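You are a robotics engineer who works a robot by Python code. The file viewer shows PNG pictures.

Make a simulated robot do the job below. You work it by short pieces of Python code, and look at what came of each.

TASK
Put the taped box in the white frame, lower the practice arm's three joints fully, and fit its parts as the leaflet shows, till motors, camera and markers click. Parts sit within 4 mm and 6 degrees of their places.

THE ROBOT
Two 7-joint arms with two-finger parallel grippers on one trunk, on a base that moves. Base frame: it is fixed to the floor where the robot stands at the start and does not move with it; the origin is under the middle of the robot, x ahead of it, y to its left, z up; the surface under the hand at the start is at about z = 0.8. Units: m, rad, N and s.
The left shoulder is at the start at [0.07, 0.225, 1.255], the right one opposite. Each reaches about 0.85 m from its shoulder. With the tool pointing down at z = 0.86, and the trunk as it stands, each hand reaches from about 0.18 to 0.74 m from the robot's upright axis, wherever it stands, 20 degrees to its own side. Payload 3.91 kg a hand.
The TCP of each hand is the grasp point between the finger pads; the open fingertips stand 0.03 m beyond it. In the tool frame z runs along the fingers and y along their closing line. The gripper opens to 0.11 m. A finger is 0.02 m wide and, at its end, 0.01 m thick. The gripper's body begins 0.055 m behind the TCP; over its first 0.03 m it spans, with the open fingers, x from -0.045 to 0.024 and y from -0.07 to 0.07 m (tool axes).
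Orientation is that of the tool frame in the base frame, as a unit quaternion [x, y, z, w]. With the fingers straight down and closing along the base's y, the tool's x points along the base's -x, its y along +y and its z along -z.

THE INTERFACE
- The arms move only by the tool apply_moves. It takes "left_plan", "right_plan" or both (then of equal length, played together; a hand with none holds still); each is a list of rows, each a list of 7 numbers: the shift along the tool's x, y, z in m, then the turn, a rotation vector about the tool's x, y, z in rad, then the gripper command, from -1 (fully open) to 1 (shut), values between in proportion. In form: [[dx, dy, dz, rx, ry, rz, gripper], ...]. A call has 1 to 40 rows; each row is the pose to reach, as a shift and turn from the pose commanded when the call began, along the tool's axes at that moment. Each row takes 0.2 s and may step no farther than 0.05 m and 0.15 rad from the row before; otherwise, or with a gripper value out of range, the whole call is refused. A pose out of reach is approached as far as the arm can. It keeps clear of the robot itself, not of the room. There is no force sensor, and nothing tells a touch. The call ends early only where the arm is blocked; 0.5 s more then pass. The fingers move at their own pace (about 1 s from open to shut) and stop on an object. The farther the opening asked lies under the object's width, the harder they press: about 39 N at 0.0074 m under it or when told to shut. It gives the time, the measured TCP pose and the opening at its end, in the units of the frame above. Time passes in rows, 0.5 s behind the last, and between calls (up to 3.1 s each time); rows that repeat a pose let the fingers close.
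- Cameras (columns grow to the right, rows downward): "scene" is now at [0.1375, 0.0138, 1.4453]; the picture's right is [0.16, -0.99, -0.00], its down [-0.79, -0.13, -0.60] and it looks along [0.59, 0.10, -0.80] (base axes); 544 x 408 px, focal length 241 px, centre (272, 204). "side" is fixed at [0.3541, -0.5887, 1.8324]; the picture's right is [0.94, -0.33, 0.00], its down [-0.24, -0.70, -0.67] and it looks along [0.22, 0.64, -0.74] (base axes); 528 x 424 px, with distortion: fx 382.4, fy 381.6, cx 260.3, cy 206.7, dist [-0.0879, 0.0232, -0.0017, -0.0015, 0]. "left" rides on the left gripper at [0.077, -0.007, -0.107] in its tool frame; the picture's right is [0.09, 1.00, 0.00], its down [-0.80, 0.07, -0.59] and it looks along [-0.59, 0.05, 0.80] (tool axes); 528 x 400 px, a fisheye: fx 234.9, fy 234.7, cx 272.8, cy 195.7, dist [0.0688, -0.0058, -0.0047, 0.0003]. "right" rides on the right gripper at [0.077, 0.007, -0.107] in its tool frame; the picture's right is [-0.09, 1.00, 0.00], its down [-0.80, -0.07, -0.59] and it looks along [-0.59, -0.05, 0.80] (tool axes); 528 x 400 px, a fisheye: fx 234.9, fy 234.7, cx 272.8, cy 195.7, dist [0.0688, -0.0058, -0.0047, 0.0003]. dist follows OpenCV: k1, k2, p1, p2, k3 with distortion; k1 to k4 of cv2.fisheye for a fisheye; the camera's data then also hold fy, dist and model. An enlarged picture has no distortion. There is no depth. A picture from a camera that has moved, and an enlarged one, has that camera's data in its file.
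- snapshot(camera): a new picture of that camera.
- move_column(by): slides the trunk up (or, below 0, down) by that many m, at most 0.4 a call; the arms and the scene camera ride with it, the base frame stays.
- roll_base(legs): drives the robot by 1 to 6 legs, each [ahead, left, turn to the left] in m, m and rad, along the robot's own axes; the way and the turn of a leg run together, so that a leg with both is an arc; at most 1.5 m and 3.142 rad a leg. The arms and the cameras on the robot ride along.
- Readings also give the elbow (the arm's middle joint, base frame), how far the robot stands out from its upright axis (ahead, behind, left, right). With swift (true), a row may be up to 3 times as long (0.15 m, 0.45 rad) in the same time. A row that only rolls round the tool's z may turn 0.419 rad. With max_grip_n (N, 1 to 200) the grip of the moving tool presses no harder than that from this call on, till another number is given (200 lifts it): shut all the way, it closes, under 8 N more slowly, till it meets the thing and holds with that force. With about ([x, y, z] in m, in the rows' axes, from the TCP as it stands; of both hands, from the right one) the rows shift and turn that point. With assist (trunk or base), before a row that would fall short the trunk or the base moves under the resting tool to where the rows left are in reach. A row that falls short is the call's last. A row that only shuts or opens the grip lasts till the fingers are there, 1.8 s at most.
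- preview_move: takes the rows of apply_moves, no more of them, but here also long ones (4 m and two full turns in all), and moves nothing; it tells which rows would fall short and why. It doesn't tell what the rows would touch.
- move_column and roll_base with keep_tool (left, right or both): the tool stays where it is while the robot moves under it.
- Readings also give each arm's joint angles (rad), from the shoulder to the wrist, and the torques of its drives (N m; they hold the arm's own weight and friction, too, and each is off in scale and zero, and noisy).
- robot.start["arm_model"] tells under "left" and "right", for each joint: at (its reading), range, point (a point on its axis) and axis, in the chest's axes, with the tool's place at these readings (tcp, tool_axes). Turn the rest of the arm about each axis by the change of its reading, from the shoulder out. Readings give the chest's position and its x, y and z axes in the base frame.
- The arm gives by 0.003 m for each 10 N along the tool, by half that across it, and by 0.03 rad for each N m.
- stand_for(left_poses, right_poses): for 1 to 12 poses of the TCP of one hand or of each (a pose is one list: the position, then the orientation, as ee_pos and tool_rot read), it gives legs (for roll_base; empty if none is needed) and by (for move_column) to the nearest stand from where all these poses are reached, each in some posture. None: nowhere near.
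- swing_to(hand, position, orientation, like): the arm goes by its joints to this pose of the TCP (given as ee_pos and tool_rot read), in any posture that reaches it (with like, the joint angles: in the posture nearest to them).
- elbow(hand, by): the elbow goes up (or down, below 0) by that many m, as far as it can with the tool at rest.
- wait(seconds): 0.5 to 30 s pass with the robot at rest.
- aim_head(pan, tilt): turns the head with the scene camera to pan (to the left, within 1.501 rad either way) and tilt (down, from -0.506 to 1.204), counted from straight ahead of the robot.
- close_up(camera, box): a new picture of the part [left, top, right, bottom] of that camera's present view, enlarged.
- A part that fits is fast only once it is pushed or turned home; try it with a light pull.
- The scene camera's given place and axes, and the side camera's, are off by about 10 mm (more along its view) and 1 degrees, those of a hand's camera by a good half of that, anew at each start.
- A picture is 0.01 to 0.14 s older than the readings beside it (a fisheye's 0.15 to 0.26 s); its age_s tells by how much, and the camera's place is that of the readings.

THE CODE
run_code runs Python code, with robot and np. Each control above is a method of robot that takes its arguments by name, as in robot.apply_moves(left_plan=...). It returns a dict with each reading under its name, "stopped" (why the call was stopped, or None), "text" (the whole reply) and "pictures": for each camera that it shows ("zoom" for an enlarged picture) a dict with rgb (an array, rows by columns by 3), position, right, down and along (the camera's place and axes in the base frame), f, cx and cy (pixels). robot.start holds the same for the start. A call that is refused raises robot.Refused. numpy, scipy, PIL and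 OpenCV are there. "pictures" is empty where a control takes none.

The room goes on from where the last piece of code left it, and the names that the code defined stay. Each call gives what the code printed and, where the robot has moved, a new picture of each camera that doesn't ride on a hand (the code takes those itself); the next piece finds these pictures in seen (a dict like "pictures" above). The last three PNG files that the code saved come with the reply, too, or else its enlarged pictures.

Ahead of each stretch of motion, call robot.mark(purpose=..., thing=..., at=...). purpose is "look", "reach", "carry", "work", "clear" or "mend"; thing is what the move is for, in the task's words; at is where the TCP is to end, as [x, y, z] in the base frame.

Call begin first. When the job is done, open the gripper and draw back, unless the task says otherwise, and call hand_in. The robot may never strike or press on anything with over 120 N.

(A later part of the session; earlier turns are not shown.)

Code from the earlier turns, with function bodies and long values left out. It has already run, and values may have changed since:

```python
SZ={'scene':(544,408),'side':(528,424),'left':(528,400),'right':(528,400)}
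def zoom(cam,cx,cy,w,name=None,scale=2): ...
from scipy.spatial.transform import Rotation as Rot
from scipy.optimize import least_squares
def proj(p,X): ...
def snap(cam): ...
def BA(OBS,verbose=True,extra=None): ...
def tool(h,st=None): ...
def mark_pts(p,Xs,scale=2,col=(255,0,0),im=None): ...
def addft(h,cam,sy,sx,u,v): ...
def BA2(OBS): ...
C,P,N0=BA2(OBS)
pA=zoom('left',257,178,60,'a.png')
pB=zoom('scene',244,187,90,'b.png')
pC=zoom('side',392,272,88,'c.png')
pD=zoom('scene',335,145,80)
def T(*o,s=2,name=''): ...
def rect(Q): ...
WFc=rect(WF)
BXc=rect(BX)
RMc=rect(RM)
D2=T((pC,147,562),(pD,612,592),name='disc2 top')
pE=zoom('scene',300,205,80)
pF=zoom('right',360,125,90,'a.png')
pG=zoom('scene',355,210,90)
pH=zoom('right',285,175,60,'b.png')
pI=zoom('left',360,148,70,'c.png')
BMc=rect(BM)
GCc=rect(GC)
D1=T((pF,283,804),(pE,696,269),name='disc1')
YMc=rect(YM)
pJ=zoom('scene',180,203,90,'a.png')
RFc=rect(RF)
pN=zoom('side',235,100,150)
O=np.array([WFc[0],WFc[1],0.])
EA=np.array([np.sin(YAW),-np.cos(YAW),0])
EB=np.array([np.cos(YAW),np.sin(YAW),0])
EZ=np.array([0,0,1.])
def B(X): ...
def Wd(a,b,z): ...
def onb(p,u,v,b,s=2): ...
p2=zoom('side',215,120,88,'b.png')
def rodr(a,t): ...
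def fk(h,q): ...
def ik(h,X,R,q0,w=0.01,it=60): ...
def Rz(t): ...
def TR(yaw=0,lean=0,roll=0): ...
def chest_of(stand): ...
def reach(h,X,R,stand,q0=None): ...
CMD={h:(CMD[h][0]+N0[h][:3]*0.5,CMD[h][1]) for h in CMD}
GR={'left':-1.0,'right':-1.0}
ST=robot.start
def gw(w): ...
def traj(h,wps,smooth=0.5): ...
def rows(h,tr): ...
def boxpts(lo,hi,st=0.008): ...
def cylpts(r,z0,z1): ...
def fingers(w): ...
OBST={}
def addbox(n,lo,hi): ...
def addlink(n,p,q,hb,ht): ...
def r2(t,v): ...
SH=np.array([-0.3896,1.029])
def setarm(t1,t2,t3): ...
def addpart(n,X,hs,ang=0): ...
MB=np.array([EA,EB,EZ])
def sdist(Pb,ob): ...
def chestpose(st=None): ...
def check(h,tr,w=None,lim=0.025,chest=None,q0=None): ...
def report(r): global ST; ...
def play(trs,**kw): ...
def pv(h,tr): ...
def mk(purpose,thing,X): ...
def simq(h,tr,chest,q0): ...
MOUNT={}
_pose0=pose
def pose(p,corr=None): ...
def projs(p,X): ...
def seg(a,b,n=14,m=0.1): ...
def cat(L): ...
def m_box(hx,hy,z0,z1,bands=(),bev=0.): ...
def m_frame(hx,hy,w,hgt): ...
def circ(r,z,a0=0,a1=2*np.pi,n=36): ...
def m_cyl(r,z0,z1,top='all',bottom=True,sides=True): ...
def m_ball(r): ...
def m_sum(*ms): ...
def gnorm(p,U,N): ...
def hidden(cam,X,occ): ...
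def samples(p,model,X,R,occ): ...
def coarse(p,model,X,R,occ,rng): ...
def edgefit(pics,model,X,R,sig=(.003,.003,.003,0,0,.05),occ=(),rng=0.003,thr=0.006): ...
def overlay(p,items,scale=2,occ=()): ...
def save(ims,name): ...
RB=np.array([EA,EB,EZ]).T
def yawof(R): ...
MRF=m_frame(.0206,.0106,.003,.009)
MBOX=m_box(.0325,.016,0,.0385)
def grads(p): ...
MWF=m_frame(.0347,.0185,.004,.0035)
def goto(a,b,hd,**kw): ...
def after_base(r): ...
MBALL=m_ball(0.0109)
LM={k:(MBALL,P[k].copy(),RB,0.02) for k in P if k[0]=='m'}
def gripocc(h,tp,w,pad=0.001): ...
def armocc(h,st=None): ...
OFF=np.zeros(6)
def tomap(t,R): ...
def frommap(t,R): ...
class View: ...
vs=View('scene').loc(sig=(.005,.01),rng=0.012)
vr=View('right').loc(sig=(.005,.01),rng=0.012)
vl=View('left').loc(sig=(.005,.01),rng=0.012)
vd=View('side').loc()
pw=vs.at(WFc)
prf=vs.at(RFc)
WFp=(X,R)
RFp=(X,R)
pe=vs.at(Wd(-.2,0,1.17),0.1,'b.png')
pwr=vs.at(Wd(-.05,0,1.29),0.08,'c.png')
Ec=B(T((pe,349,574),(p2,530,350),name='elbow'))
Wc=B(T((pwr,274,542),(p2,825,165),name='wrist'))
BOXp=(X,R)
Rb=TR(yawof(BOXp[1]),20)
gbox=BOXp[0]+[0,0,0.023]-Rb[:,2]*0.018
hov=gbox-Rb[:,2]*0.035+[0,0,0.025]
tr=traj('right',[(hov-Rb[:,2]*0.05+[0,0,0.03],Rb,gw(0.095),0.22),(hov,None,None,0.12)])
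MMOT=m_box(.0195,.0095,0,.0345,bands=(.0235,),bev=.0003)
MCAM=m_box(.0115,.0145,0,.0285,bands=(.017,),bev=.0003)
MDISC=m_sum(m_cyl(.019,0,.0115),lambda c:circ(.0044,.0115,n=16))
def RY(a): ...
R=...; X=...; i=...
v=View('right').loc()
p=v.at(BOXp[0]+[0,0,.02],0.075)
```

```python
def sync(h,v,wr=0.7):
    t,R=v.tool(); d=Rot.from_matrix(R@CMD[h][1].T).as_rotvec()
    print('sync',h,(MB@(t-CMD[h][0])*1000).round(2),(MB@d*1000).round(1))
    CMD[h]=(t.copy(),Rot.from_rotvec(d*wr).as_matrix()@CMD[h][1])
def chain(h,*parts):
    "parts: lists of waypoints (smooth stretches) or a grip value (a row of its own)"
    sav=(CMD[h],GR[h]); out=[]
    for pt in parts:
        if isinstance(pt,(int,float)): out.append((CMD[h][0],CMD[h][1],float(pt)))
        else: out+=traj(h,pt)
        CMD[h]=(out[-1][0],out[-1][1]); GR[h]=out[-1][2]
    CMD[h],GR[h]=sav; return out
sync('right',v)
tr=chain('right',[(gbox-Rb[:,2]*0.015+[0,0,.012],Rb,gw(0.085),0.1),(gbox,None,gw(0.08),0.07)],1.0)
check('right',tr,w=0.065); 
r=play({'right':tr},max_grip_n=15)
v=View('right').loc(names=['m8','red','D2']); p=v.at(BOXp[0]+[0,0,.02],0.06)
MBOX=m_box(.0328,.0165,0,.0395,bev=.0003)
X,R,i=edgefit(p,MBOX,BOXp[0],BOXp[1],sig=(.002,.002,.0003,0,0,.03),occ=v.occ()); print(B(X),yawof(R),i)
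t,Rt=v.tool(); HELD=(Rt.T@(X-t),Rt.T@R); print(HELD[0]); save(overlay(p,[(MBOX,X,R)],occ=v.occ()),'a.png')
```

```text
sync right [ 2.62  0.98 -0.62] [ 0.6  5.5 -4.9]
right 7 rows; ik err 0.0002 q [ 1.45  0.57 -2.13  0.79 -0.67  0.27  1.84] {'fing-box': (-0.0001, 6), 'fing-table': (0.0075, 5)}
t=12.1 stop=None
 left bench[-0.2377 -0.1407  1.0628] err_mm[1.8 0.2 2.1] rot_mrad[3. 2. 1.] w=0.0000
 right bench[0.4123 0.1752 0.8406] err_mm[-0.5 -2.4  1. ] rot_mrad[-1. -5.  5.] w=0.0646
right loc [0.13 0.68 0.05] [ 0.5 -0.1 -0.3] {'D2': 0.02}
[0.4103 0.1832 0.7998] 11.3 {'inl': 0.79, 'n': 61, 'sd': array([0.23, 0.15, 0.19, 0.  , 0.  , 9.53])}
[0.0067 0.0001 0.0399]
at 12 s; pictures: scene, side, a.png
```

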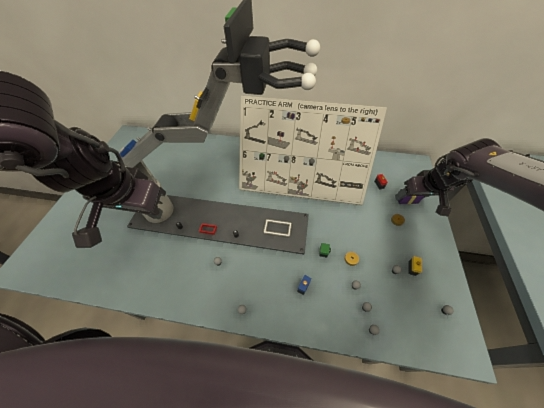

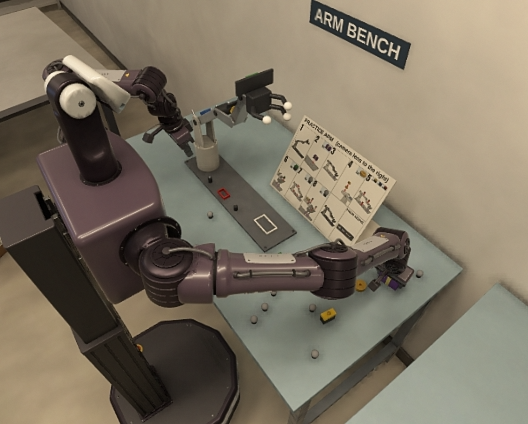

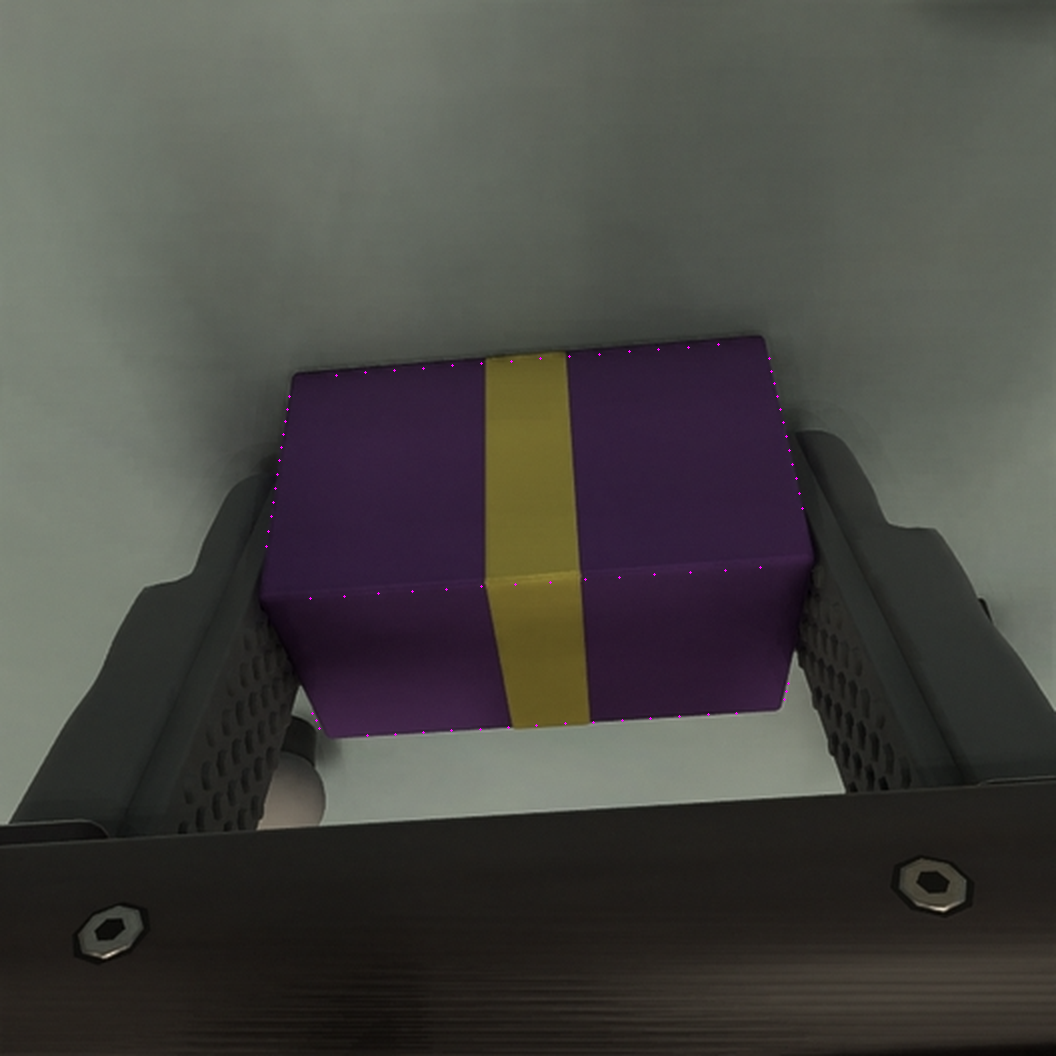

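```python
def tool_for(X,R,held):
    Rt=R@held[1].T; return X-Rt@held[0],Rt
del LM['box']; del OBST['box']
ZPL=0.8108
tgt=(np.array([WFp[0][0],WFp[0][1],ZPL]),WFp[1]); Xt,Rt=tool_for(*tgt,HELD)
tr=chain('right',[(CMD['right'][0]+[0,0,.03],None,None,.1),(Wd(.33,.05,.915),None,None,.2),(Xt+Wd(.05,0,.06)-O,Rt,None,.2),(Xt+[0,0,.03],None,None,.12),(Xt+[0,0,.012],None,None,.06)])
check('right',tr,w=.065)
mk('carry','taped box',Xt)
r=play({'right':tr})
v=View('right').loc(); p=v.at(WFp[0]+[0,0,.015],0.06)
t,Rt_=v.tool(); X,R,i=edgefit(p,MBOX,t+Rt_@HELD[0],Rt_@HELD[1],sig=(.001,.001,.001,.01,.01,.01),occ=v.occ(),rng=.002); print(B(X),yawof(R),i,Rt_.T@(X-t))
save(overlay(p,[(MBOX,X,R),(MWF,*WFp)],occ=v.occ()),'a.png')
vs=View('scene').loc(); ps=vs.at(WFp[0]+[0,0,.015],.06); save(overlay(ps,[(MBOX,X,R),(MWF,*WFp)]),'b.png')
```

```text
right 20 rows; ik err 0.0002 q [ 1.49 -0.02 -1.95  1.38 -1.13 -0.35  2.98] {'fing-table': (0.0116, 0), 'fing-plate': (0.0199, 19)}
t=16.5 stop=None
 left bench[-0.2393 -0.1414  1.062 ] err_mm[ 0.1 -0.6  1.3] rot_mrad[3. 2. 1.] w=0.0000
 right bench[-0.0011 -0.012   0.8631] err_mm[-0.9 -3.9  0.5] rot_mrad[-1. -3.  8.] w=0.0646
right loc [ 0.45 -0.72 -0.19] [-0.7  0.  -2.3] {'m8': 0.03, 'green': 0.02, 'D2': 0.03}
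[-0.0015 -0.006   0.8227] 0.34 {'inl': 0.79, 'n': 70, 'sd': array([0.3 , 0.17, 0.24, 6.17, 5.76, 7.92])} [0.0069 0.0001 0.0399]
scene loc [ 0.14 -0.54 -0.39] [ 0.3 -0.4  0.2] {'m1': 0.11, 'm2': 0.14, 'm3': 0.09, 'm4': 0.08, 'm5': 0.05, 'm6': 0.07, 'rf': 0.22, 'blue': 0.34, 'green': 0.14, 'D1': 0.05}
at 16 s; pictures: scene, side, a.png, b.png
```

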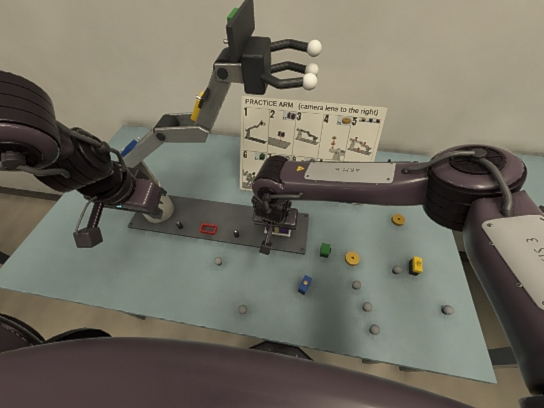

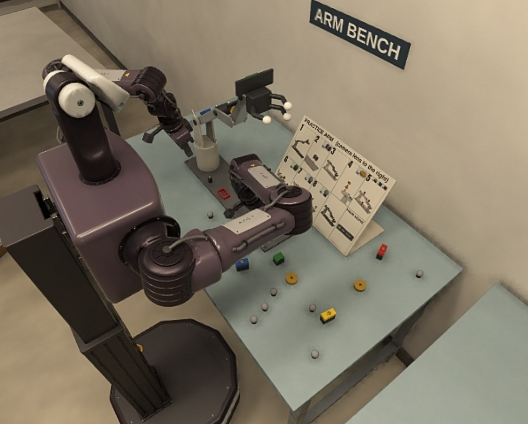

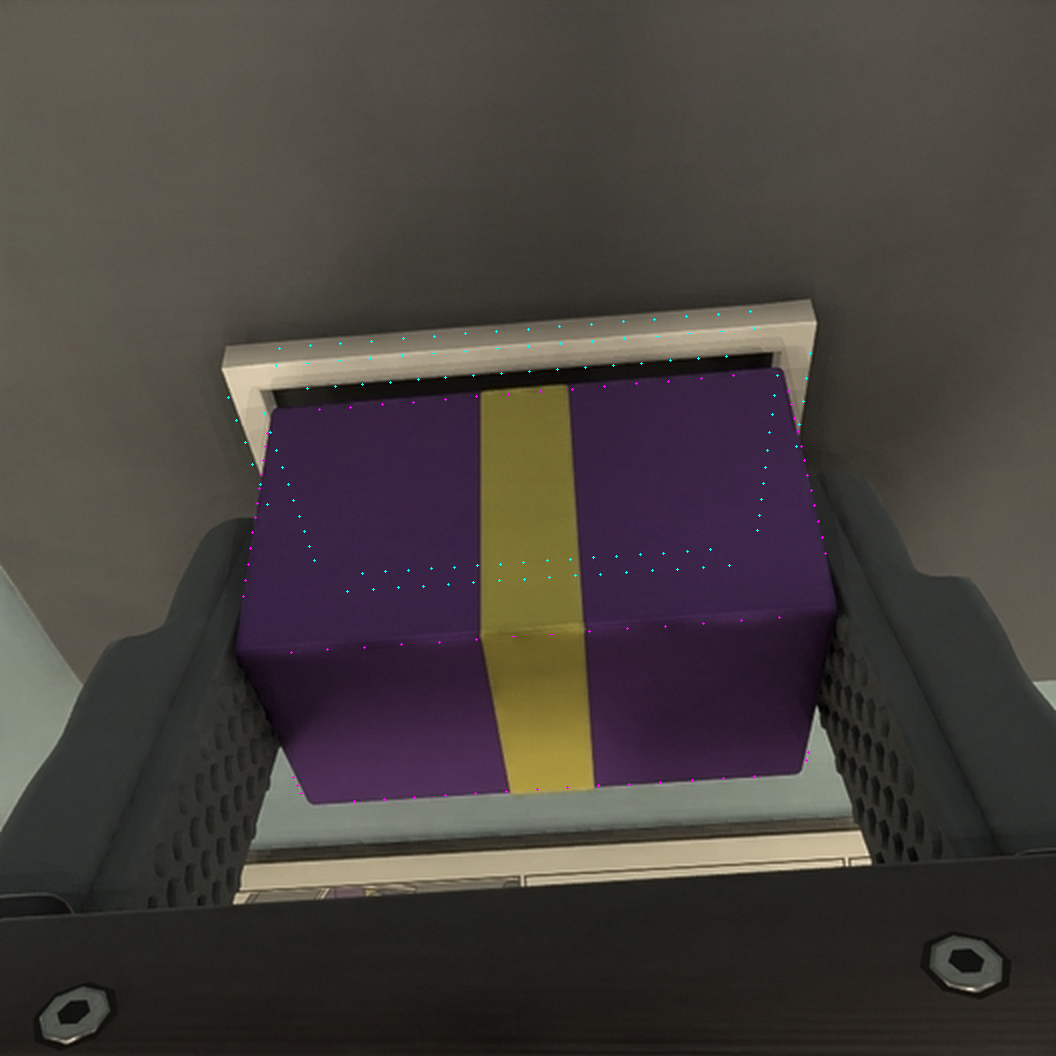

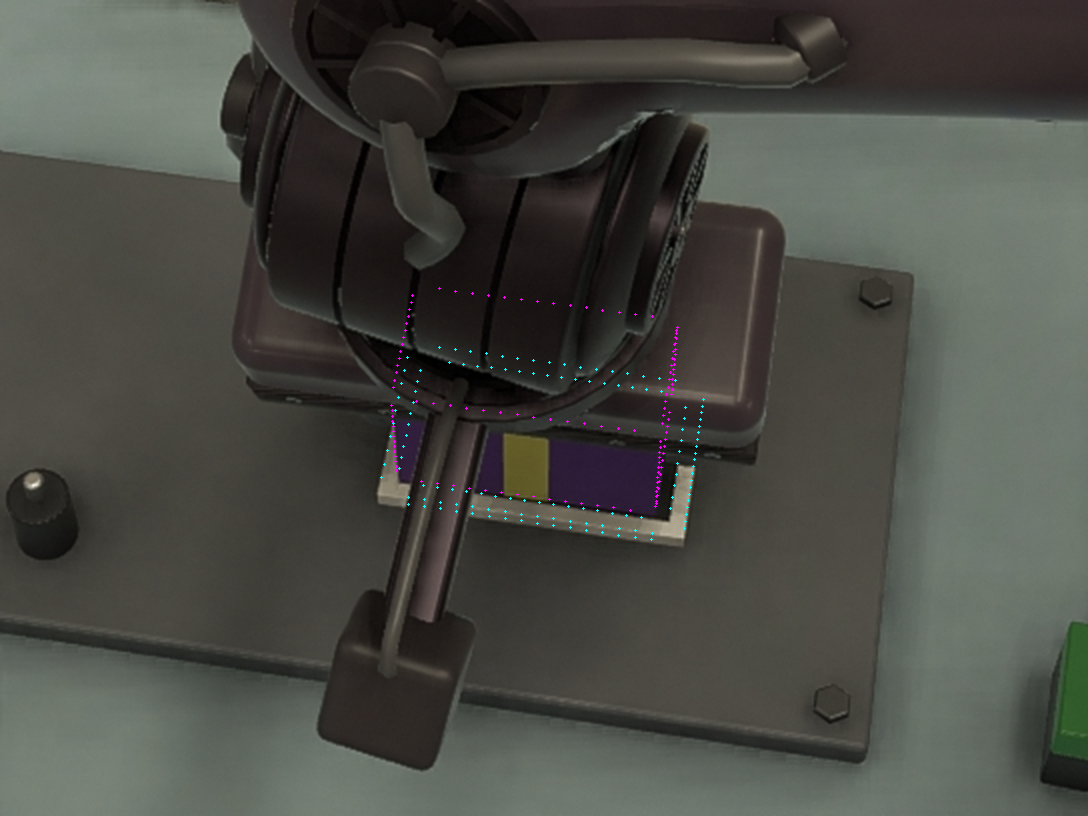

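```python
WFp=(Wd(-0.0001,-0.0003,0.8148),WFp[1]); LM['wf']=(MWF,*WFp,0.05)
sync('right',v,0.7)
HELD=(Rt_.T@(X-t),HELD[1]); tgt=(np.array([WFp[0][0],WFp[0][1],ZPL]),WFp[1]); Xt,Rt=tool_for(*tgt,HELD)
tr=chain('right',[(Xt+[0,0,.008],Rt,None,.03),(Xt+[0,0,-.0008],None,None,.025)])
r=play({'right':tr})
v=View('right').loc(); p=v.at(WFp[0]+[0,0,.015],0.06)
t,Rt_=v.tool(); X,R,i=edgefit(p,MBOX,t+Rt_@HELD[0],Rt_@HELD[1],sig=(.001,.001,.001,.01,.01,.01),occ=v.occ(),rng=.002); print(B(X),yawof(R),i,Rt_.T@(X-t))
save(overlay(p,[(MBOX,X,R),(MWF,*WFp)],occ=v.occ()),'a.png')
vd=View('side'); ps=vd.at(WFp[0]+[0,0,.015],.06,'b.png')
```

```text
sync right [-1.38 -4.9  -0.05] [-1.1 -1.4  5. ]
t=18.3 stop=None
 left bench[-0.2393 -0.1414  1.062 ] err_mm[ 0.1 -0.6  1.3] rot_mrad[3. 2. 1.] w=0.0000
 right bench[-0.0007 -0.0047  0.8497] err_mm[-0.5  2.6 -0.1] rot_mrad[ 1. -3. -2.] w=0.0646
right loc [ 1.13 -0.75  0.22] [-0.2  0.9 -1.7] {'m8': 0.04, 'wf': 0.13, 'green': 0.16, 'D2': 0.04}
[0.0004 0.0011 0.8102] -0.26 {'inl': 0.97, 'n': 72, 'sd': array([0.26, 0.18, 0.24, 6.28, 5.34, 7.35])} [0.0068 0.0001 0.0399]
at 18 s; pictures: scene, side, a.png, b.png
```

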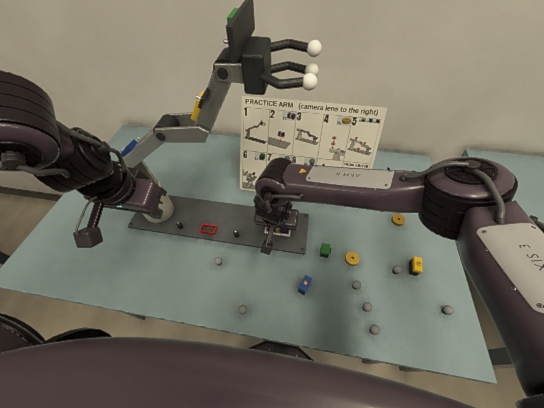

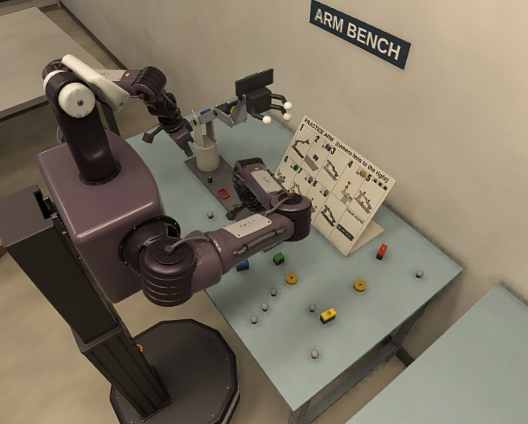

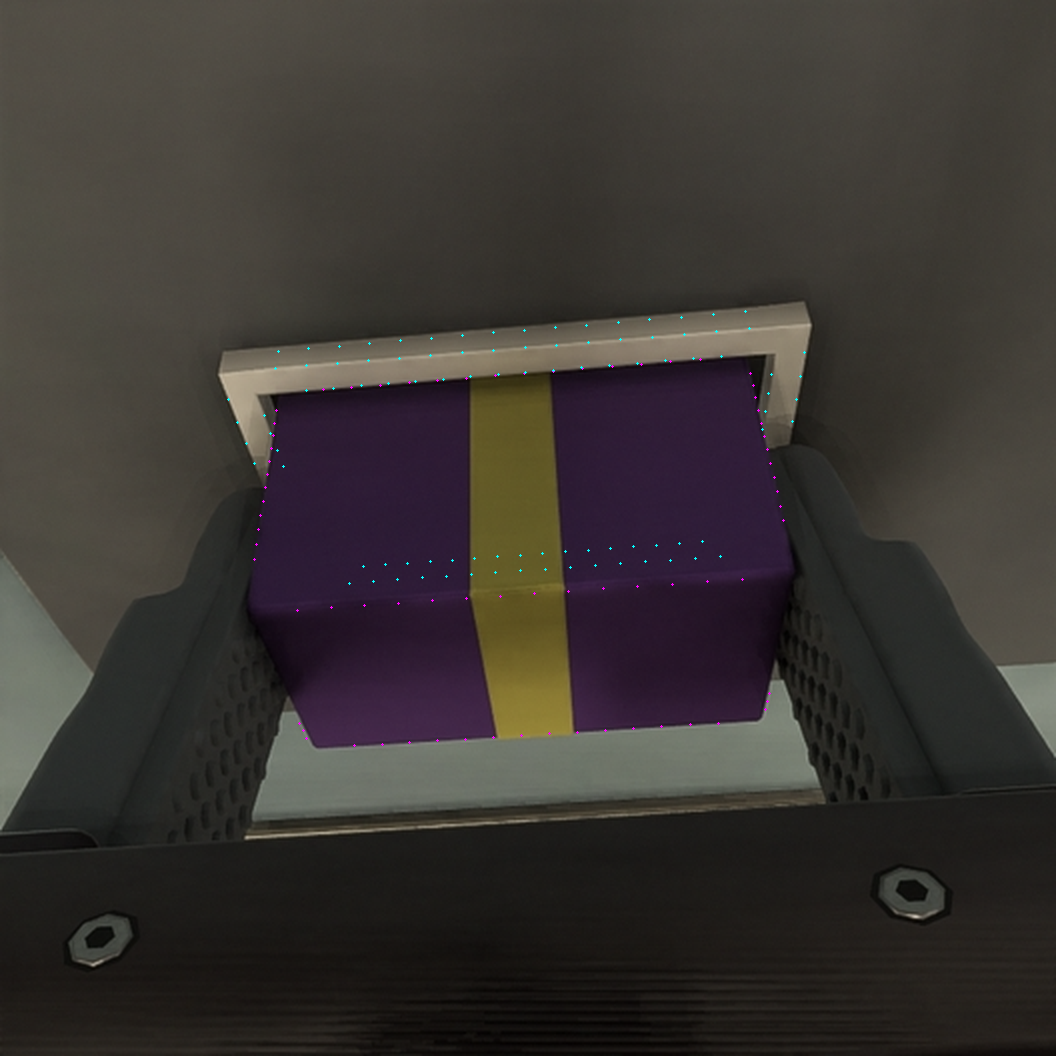

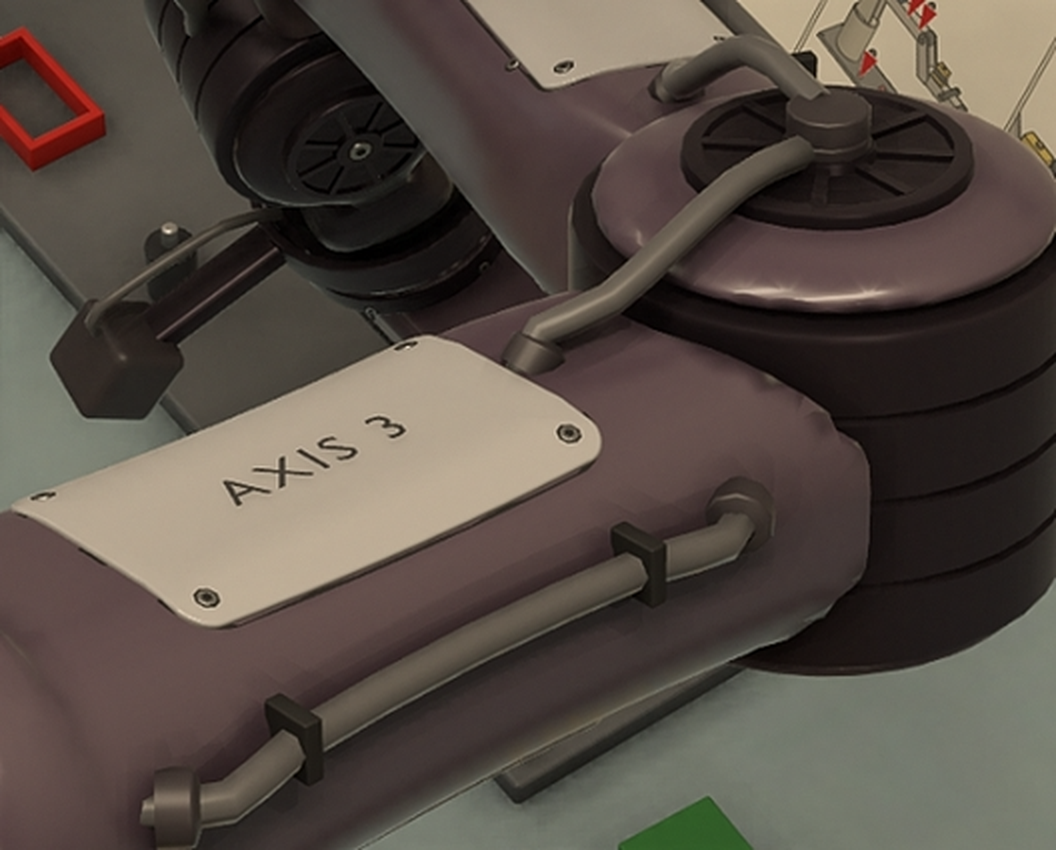

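```python
LU=0.2008; LF=np.array([0.1893,-0.0597]); E0,W0=setarm(38,58.5,90); print(E0,W0)
def setarm(t1,t2,t3):
    E=SH+r2(t1,[LU,0]); W=E+r2(t2,LF)
    addlink('upper',SH+r2(t1,[-.072,0]),E+r2(t1,[.018,0]),.018,.0165)
    addlink('kink',E+r2(t2,[-.008,.008]),E+r2(t2,[.072,-.07]),.027,.017)
    addlink('fore',E+r2(t2,[.06,-.06]),W+r2(t2,[.018,0]),.02,.017)
    addlink('bar',W+r2(t2,[-.056,.02]),W+r2(t2,[-.038,.02]),.052,.009)
    addlink('hand',W+r2(t3,[0,-.024]),W+r2(t3,[0,-.14]),.045,.03)
    addlink('camplate',W+r2(t3,[.029,-.026]),W+r2(t3,[.072,-.026]),.059,.008)
    return E,W
setarm(38,58.5,90)
sync('right',v,0.3)
RP=TR(0,30); TIP=np.array([0.0095,0,0.03])
def tipat(a,z,R=None,b=-0.002): R=RP if R is None else R; return Wd(a,b,z)-R@TIP
x0=tipat(E0[0],E0[1]+.018+.012)
tl=chain('left',[(x0+Wd(0,-.075,.005)-O,RP,None,.15),(x0+[0,0,.012],None,None,.1),(x0,None,None,.05)])
p0,R0=CMD['right']
trr=chain('right',gw(0.085),[(p0-R0[:,2]*.05+[0,0,.015],None,None,.12),(Wd(.14,-.06,.97),TR(25,22),None,.22),(Wd(.30,-.05,.99),TR(80,24),gw(0.06),.22)])
check('left',tl); check('right',trr,w=0.0); pv('left',tl); pv('right',trr)
```

```text
[-0.2314  1.1526] [-0.0816  1.2828]
sync right [0.46 1.33 0.2 ] [ 0.1 -0.3 -3.4]
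left 14 rows; ik err 0.0002 q [ 2.78  1.03 -2.35  2.05 -1.27  0.22  2.49] {'fing-kink': (0.009, 13), 'fing-upper': (0.0059, 13)}
right 17 rows; ik err 0.0002 q [ 1.71  1.22 -1.81  1.93 -1.12  0.27  0.93] {'fing-table': (0.0177, 0), 'fing-plate': (0.0072, 0)}
every row is in reach
every row is in reach
at 18 s; pictures: scene, side
```

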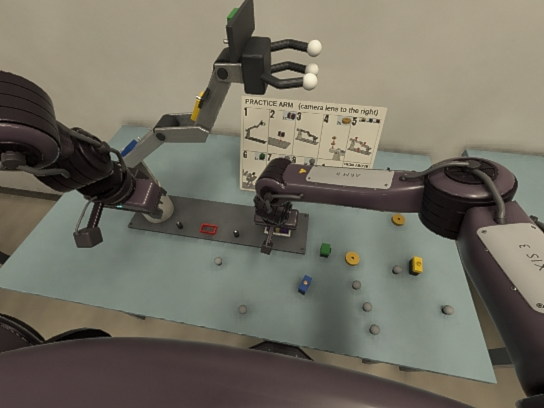

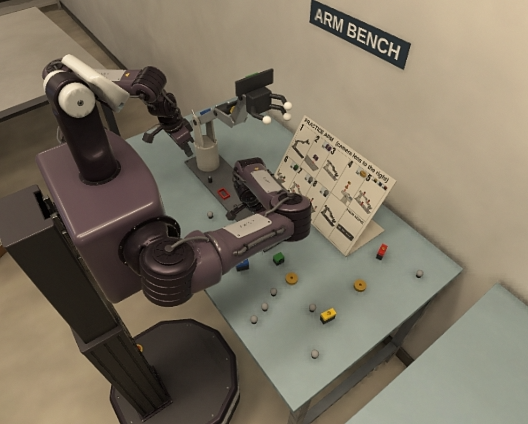

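```python
mk('clear','taped box',trr[-1][0]); r=play({'right':trr})
vs=View('scene').loc(); p=vs.at(WFp[0],.05); X,R,i=edgefit(p,MBOX,Wd(0,.001,.8105),RB,sig=(.002,.002,.0003,0,0,.03)); print(B(X),yawof(R),i)
save(overlay(p,[(MBOX,X,R)]),'a.png'); LM['box']=(MBOX,X,R,.05); del LM['wf']; addbox('box',[-.033,-.017,.81],[.033,.018,.85])
mk('reach','practice arm shoulder joint',x0); r=play({'left':tl})
v=View('left'); v.at(Wd(E0[0],0,E0[1]+.02),.07,'b.png'); View('side').at(Wd(E0[0],0,E0[1]+.02),.07,'c.png')
```

```text
t=22.8 stop=None
 left bench[-0.2378 -0.1403  1.0615] err_mm[1.7 0.5 0.8] rot_mrad[3. 2. 1.] w=0.0000
 right bench[ 0.3008 -0.0499  0.9897] err_mm[ 0.8  0.1 -0.3] rot_mrad[ 7. -2.  6.] w=0.0602
scene loc [ 0.21 -0.3  -0.3 ] [-0.1  0.  -0. ] {'m1': 0.16, 'm2': 0.26, 'm3': 0.1, 'm4': 0.04, 'm5': 0.04, 'm6': 0.11, 'm7': 0.08, 'm8': 0.07, 'wf': 0.45, 'rf': 0.11, 'red': 0.14, 'blue': 0.28, 'yellow': 0.02, 'green': 0.16, 'D1': 0.07}
[ 0.0008 -0.0005  0.8106] 0.07 {'inl': 0.71, 'n': 114, 'sd': array([0.26, 0.19, 0.3 , 0.  , 0.  , 9.51])}
t=26.6 stop=None
 left bench[-0.2321 -0.0084  1.2132] err_mm[-0.7  0.4 -0.2] rot_mrad[ 0.  5. -1.] w=0.0000
 right bench[ 0.3005 -0.0503  0.9899] err_mm[ 0.5 -0.3 -0.1] rot_mrad[ 6. -5.  3.] w=0.0602
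at 27 s; pictures: scene, side, a.png, b.png, c.png
```

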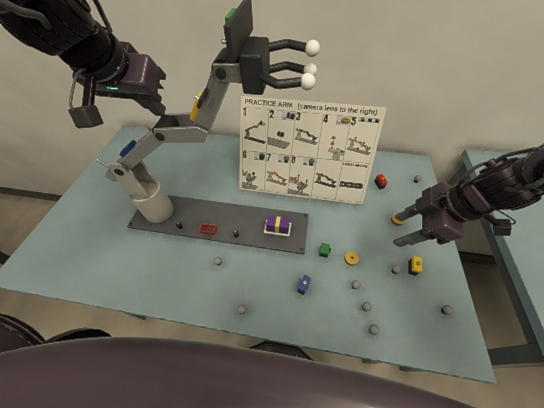

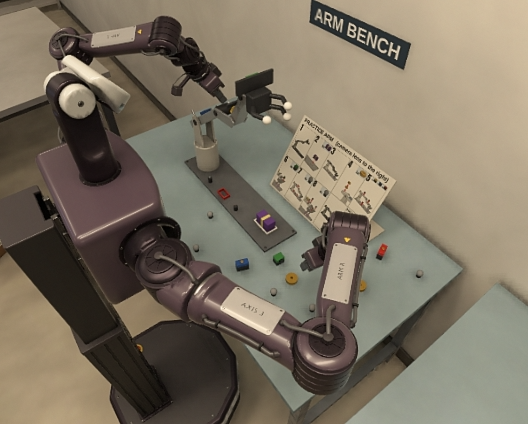

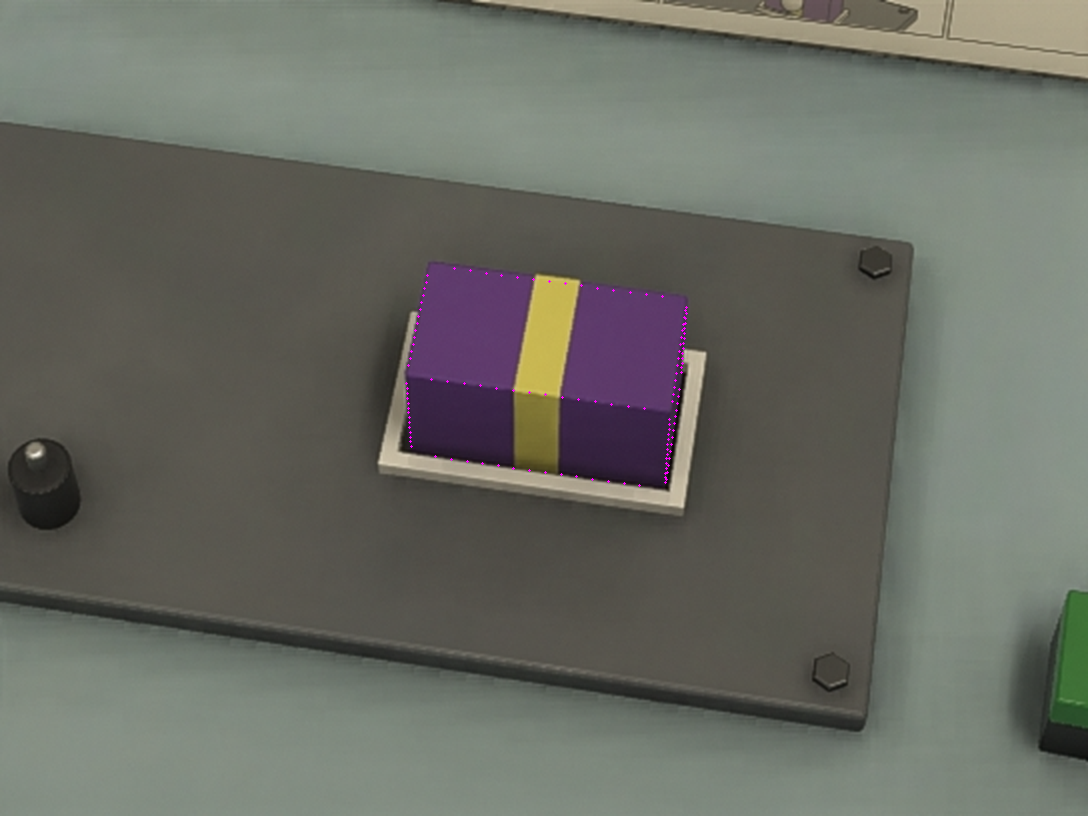

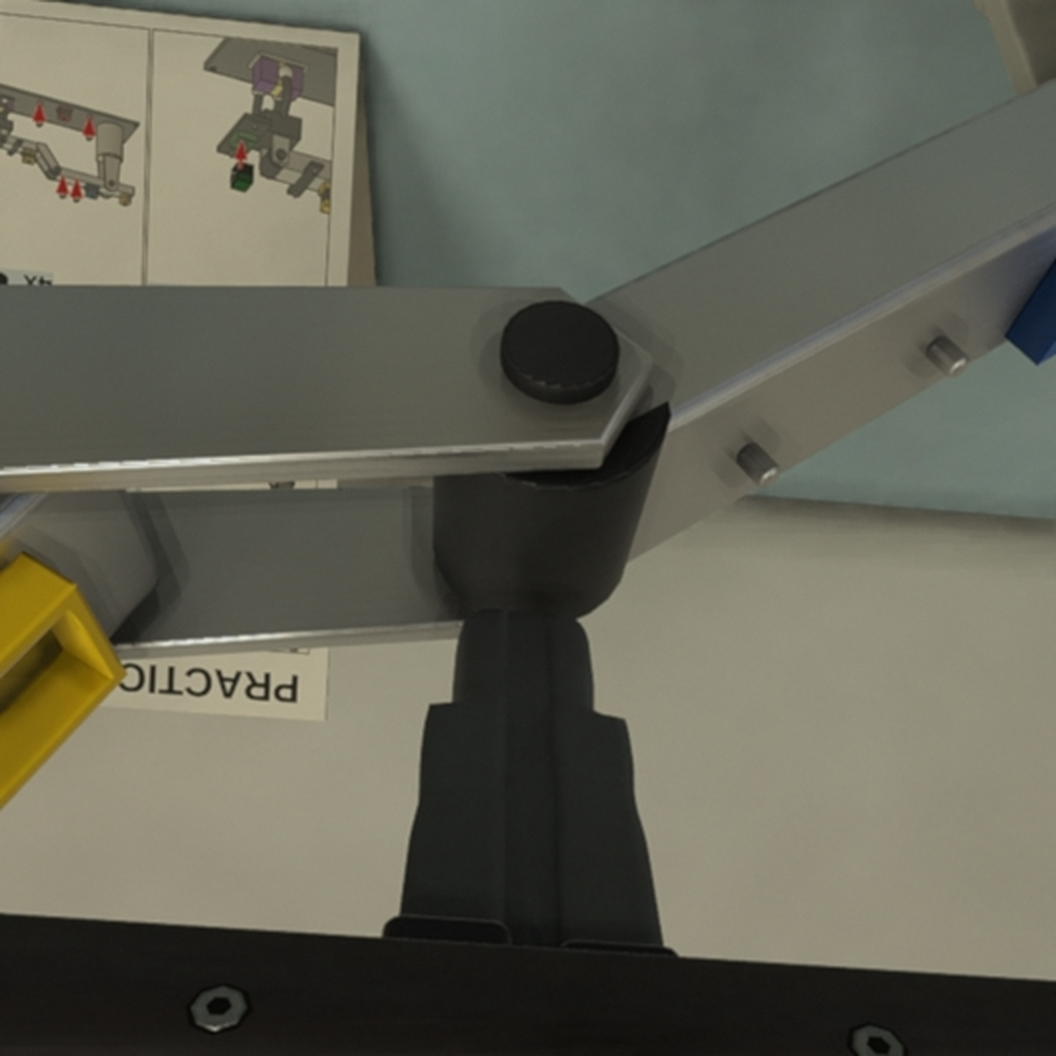

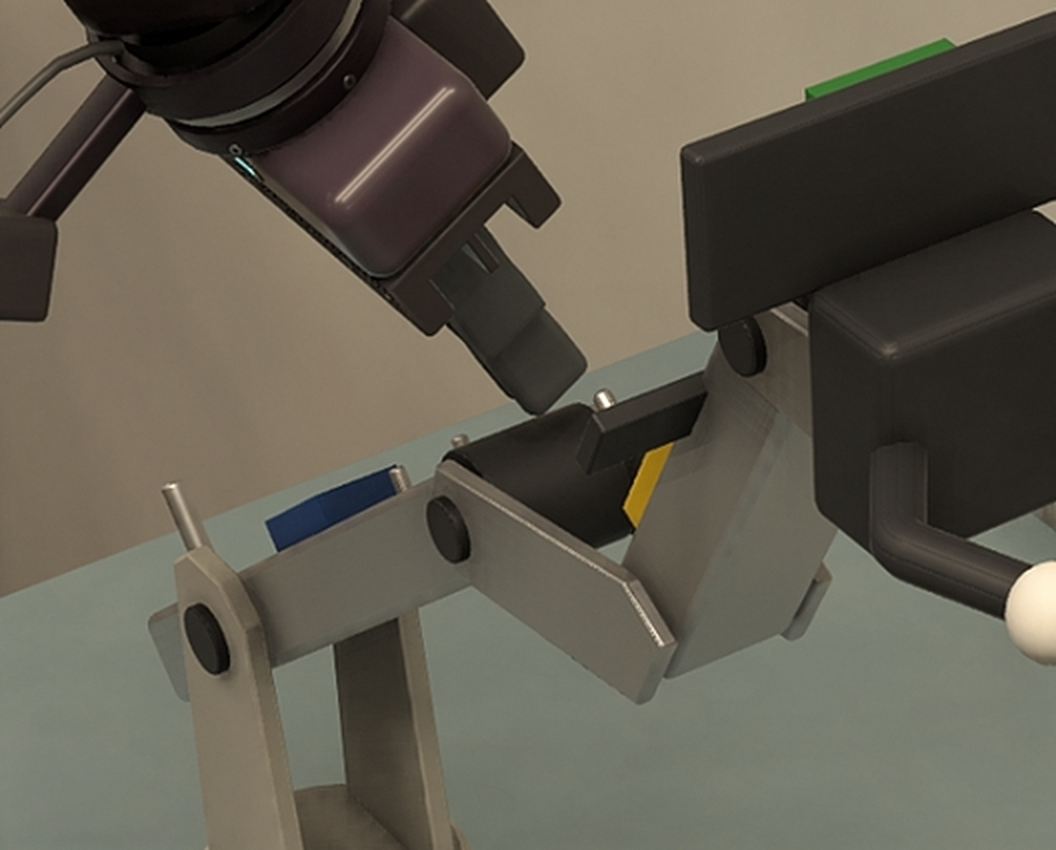

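```python
wps=[]
for th in np.linspace(38,-0.3,14):
    E=SH+r2(th,[LU,0]); wps.append((tipat(E[0],E[1]+.018),None,None,.03 if th>37 or th<2 else .06))
tl=chain('left',wps); print(len(tl)); pv('left',tl)
tq0=ST['left_joint torques']
mk('work','practice arm shoulder joint',tl[-1][0]); r=play({'left':tl}); print(tq0,r['left_joint torques'])
vs=View('scene').loc(verbose=False); ps=vs.at(Wd(-.15,0,1.02),.26,'a.png'); v=View('left'); pl=v.at(Wd(-.19,0,1.04),.09,'b.png')
```

```text
17
every row is in reach
t=30.3 stop=None
 left bench[-0.186  -0.0103  1.0796] err_mm[ 2.8 -1.6  2.9] rot_mrad[ 5.  5. -3.] w=0.0000
 right bench[ 0.3025 -0.0498  0.9902] err_mm[2.5 0.2 0.2] rot_mrad[ 5. -3.  3.] w=0.0602
[13.02, -4.92, 7.97, -3.64, 0.42, -0.56, -0.13] [12.02, -2.12, 5.56, -1.91, -0.51, -0.43, -0.19]
at 30 s; pictures: scene, side, a.png, b.png
```

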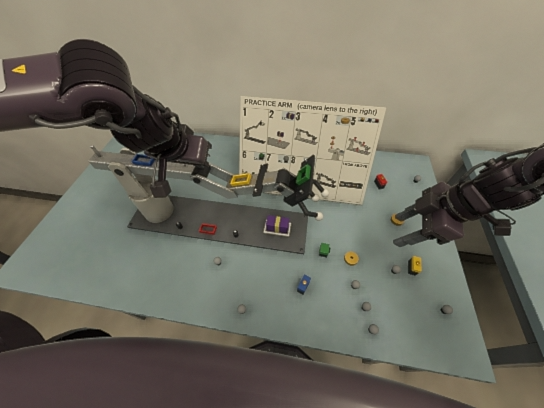

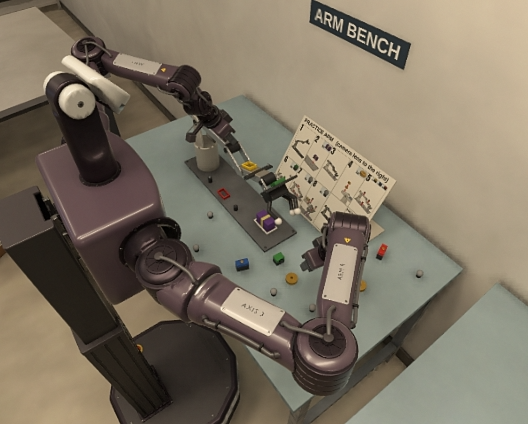

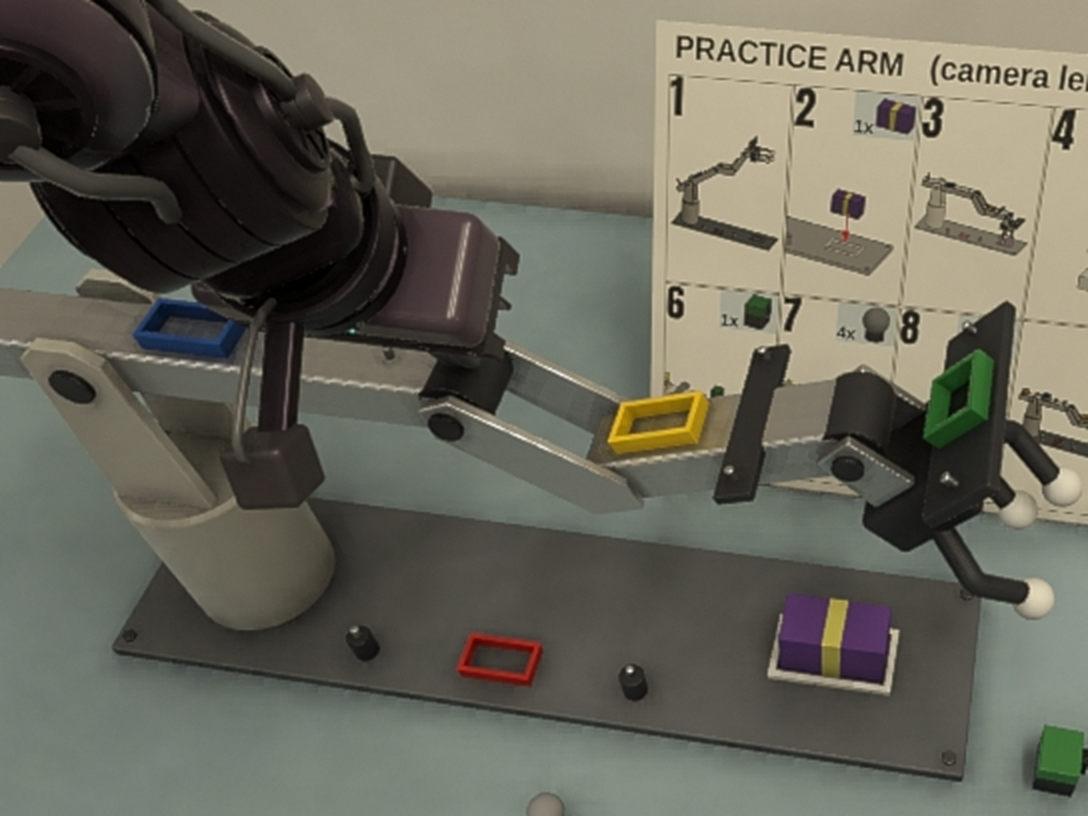

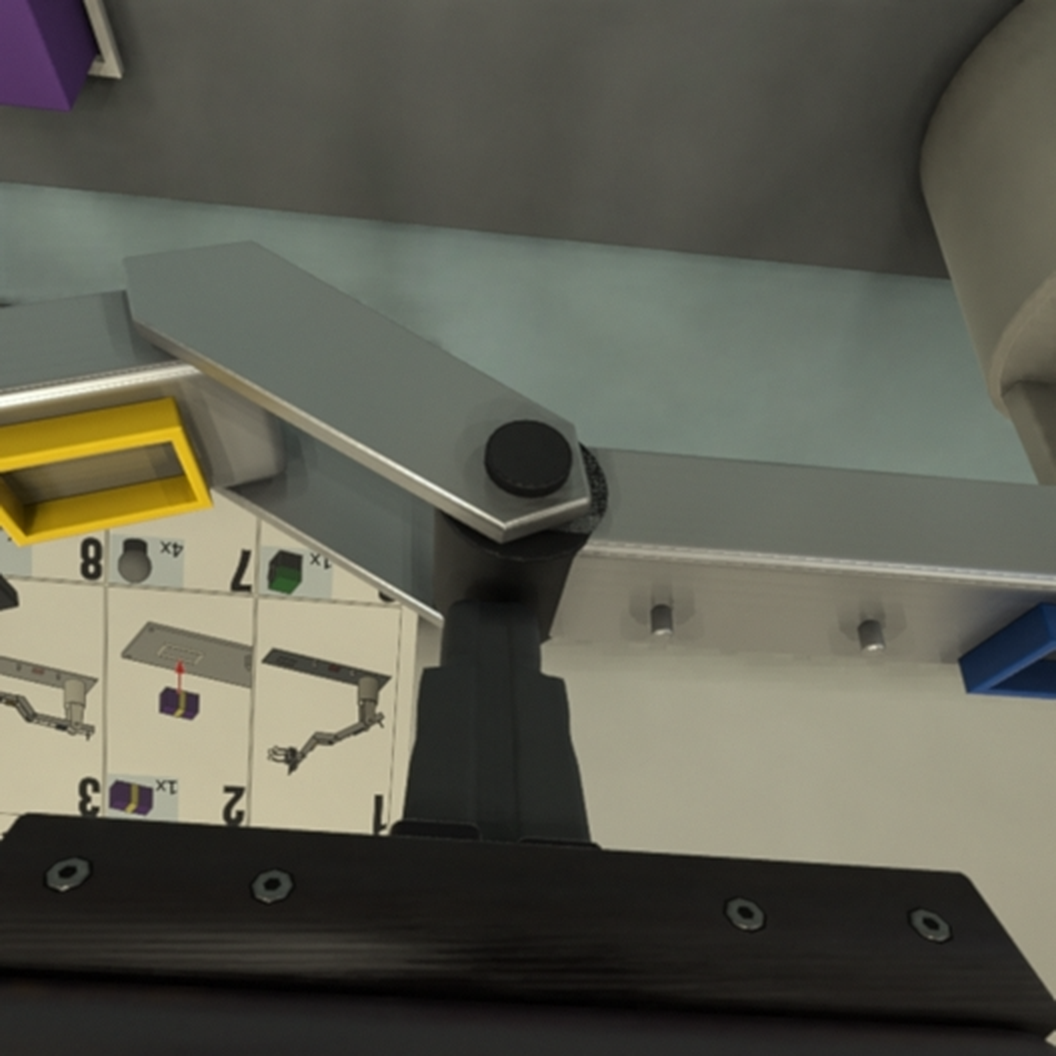

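```python
MCAP=lambda c: circ(.009,0)
RCAP=np.array([EA,EZ,-EB]).T
def cap(v,az,name=None):
    X=Wd(az[0],-.029,az[1]); p=v.at(X,.03); X2,_,i=edgefit(p,MCAP,X,RCAP,sig=(.005,.005,.005,0,0,0),rng=.012)
    t=v.P[0]; d=X2-t; X2=t+d*(-.029-(t-O)@EB)/(d@EB); 
    if name: save(overlay(p,[(MCAP,X2,RCAP)],1),name)
    return B(X2)[[0,2]],i['inl']
def ang(v): return float(np.degrees(np.arctan2(v[1],v[0])))
E1=cap(vs,SH+[LU,0],'a.png'); W1=cap(vs,SH+[LU,0]+r2(20.5,LF),'b.png'); print(E1,W1,ang(E1[0]-SH),ang(W1[0]-E1[0])-ang(LF))
vd=View('side'); print(cap(vd,SH+[LU,0]),cap(vd,W1[0],'c.png'))
```

```text
(array([-0.1895,  1.0294]), 0.78) (array([0.01  , 1.0364]), 0.75) 0.11506834943501211 19.520620306958612
(array([-0.168 ,  1.0489]), 0.75) (array([0.0237, 1.0533]), 0.58)
at 30 s; pictures: a.png, b.png, c.png
```

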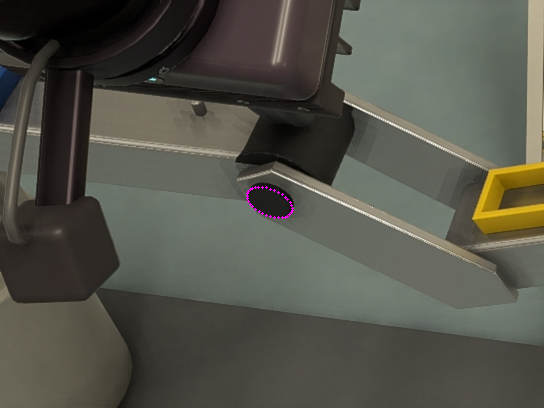

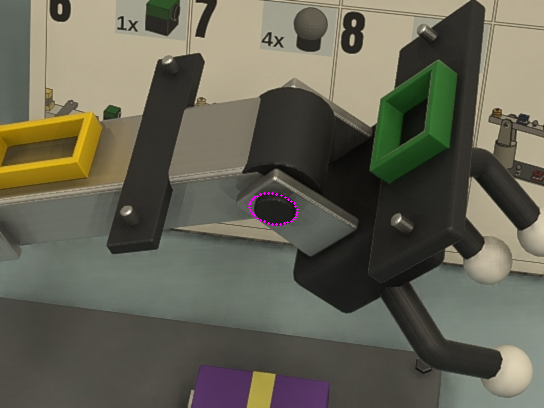

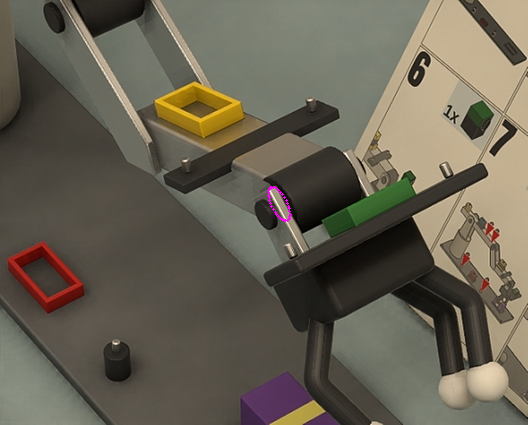

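```python
E1=np.array([-0.1893,1.029]); setarm(0,19.5,51)
R2=TR(-12,30); Wn=E1+r2(19.5,LF); x1=tipat(Wn[0],Wn[1]+.018,R2)
p0=CMD['left'][0]
tl=chain('left',[(p0+[0,0,.035],None,None,.1),(x1+[0,0,.035],R2,None,.2),(x1+[0,0,.008],None,None,.08)]); check('left',tl)
mk('reach','practice arm elbow joint',tl[-1][0]); r=play({'left':tl})
wps=[]
for th in np.linspace(19.5,-0.8,9):
    W=E1+r2(th,LF); wps.append((tipat(W[0],W[1]+.018,R2),None,None,.03 if th>19 or th<1 else .055))
tl=chain('left',wps); pv('left',tl)
mk('work','practice arm elbow joint',tl[-1][0]); r=play({'left':tl}); print(r['left_joint torques'])
vs=View('scene').loc(verbose=False); ps=vs.at(Wd(-.05,0,.95),.15,'a.png'); v=View('left'); pl=v.at(Wd(.02,0,.96),.09,'b.png'); View('side').at(Wd(0,0,.93),.12,'c.png')
E2=cap(vs,E1); W2=cap(vs,E1+LF); print(E2,W2,ang(E2[0]-SH),ang(W2[0]-E2[0])-ang(LF))
```

```text
left 11 rows; ik err 0.0001 q [ 2.17  0.48 -1.98  2.05 -1.1  -0.09  2.91] {'fing-upper': (0.0045, 0), 'fing-kink': (0.0019, 0), 'fing-fore': (0.0039, 10)}
t=33.0 stop=None
 left bench[ 0.0097 -0.0095  1.0894] err_mm[ 2.  -0.9 -3.2] rot_mrad[-5.  3.  4.] w=0.0000
 right bench[ 0.3025 -0.0495  0.9901] err_mm[2.5 0.5 0.1] rot_mrad[ 5. -3.  3.] w=0.0602
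every row is in reach
t=35.5 stop=None
 left bench[-0.0006 -0.0102  1.0151] err_mm[ 1.6 -1.6 -0.3] rot_mrad[-3.  2.  6.] w=0.0000
 right bench[ 0.3022 -0.0495  0.9903] err_mm[2.2 0.5 0.3] rot_mrad[ 5. -3.  3.] w=0.0602
[18.17, 0.77, 7.08, -1.69, 0.1, -0.34, -0.18]
(array([-0.1896,  1.0294]), 0.81) (array([0.0006, 0.9682]), 0.75) 0.10896255084449182 -0.3430943884355173
at 36 s; pictures: scene, side, a.png, b.png, c.png
```

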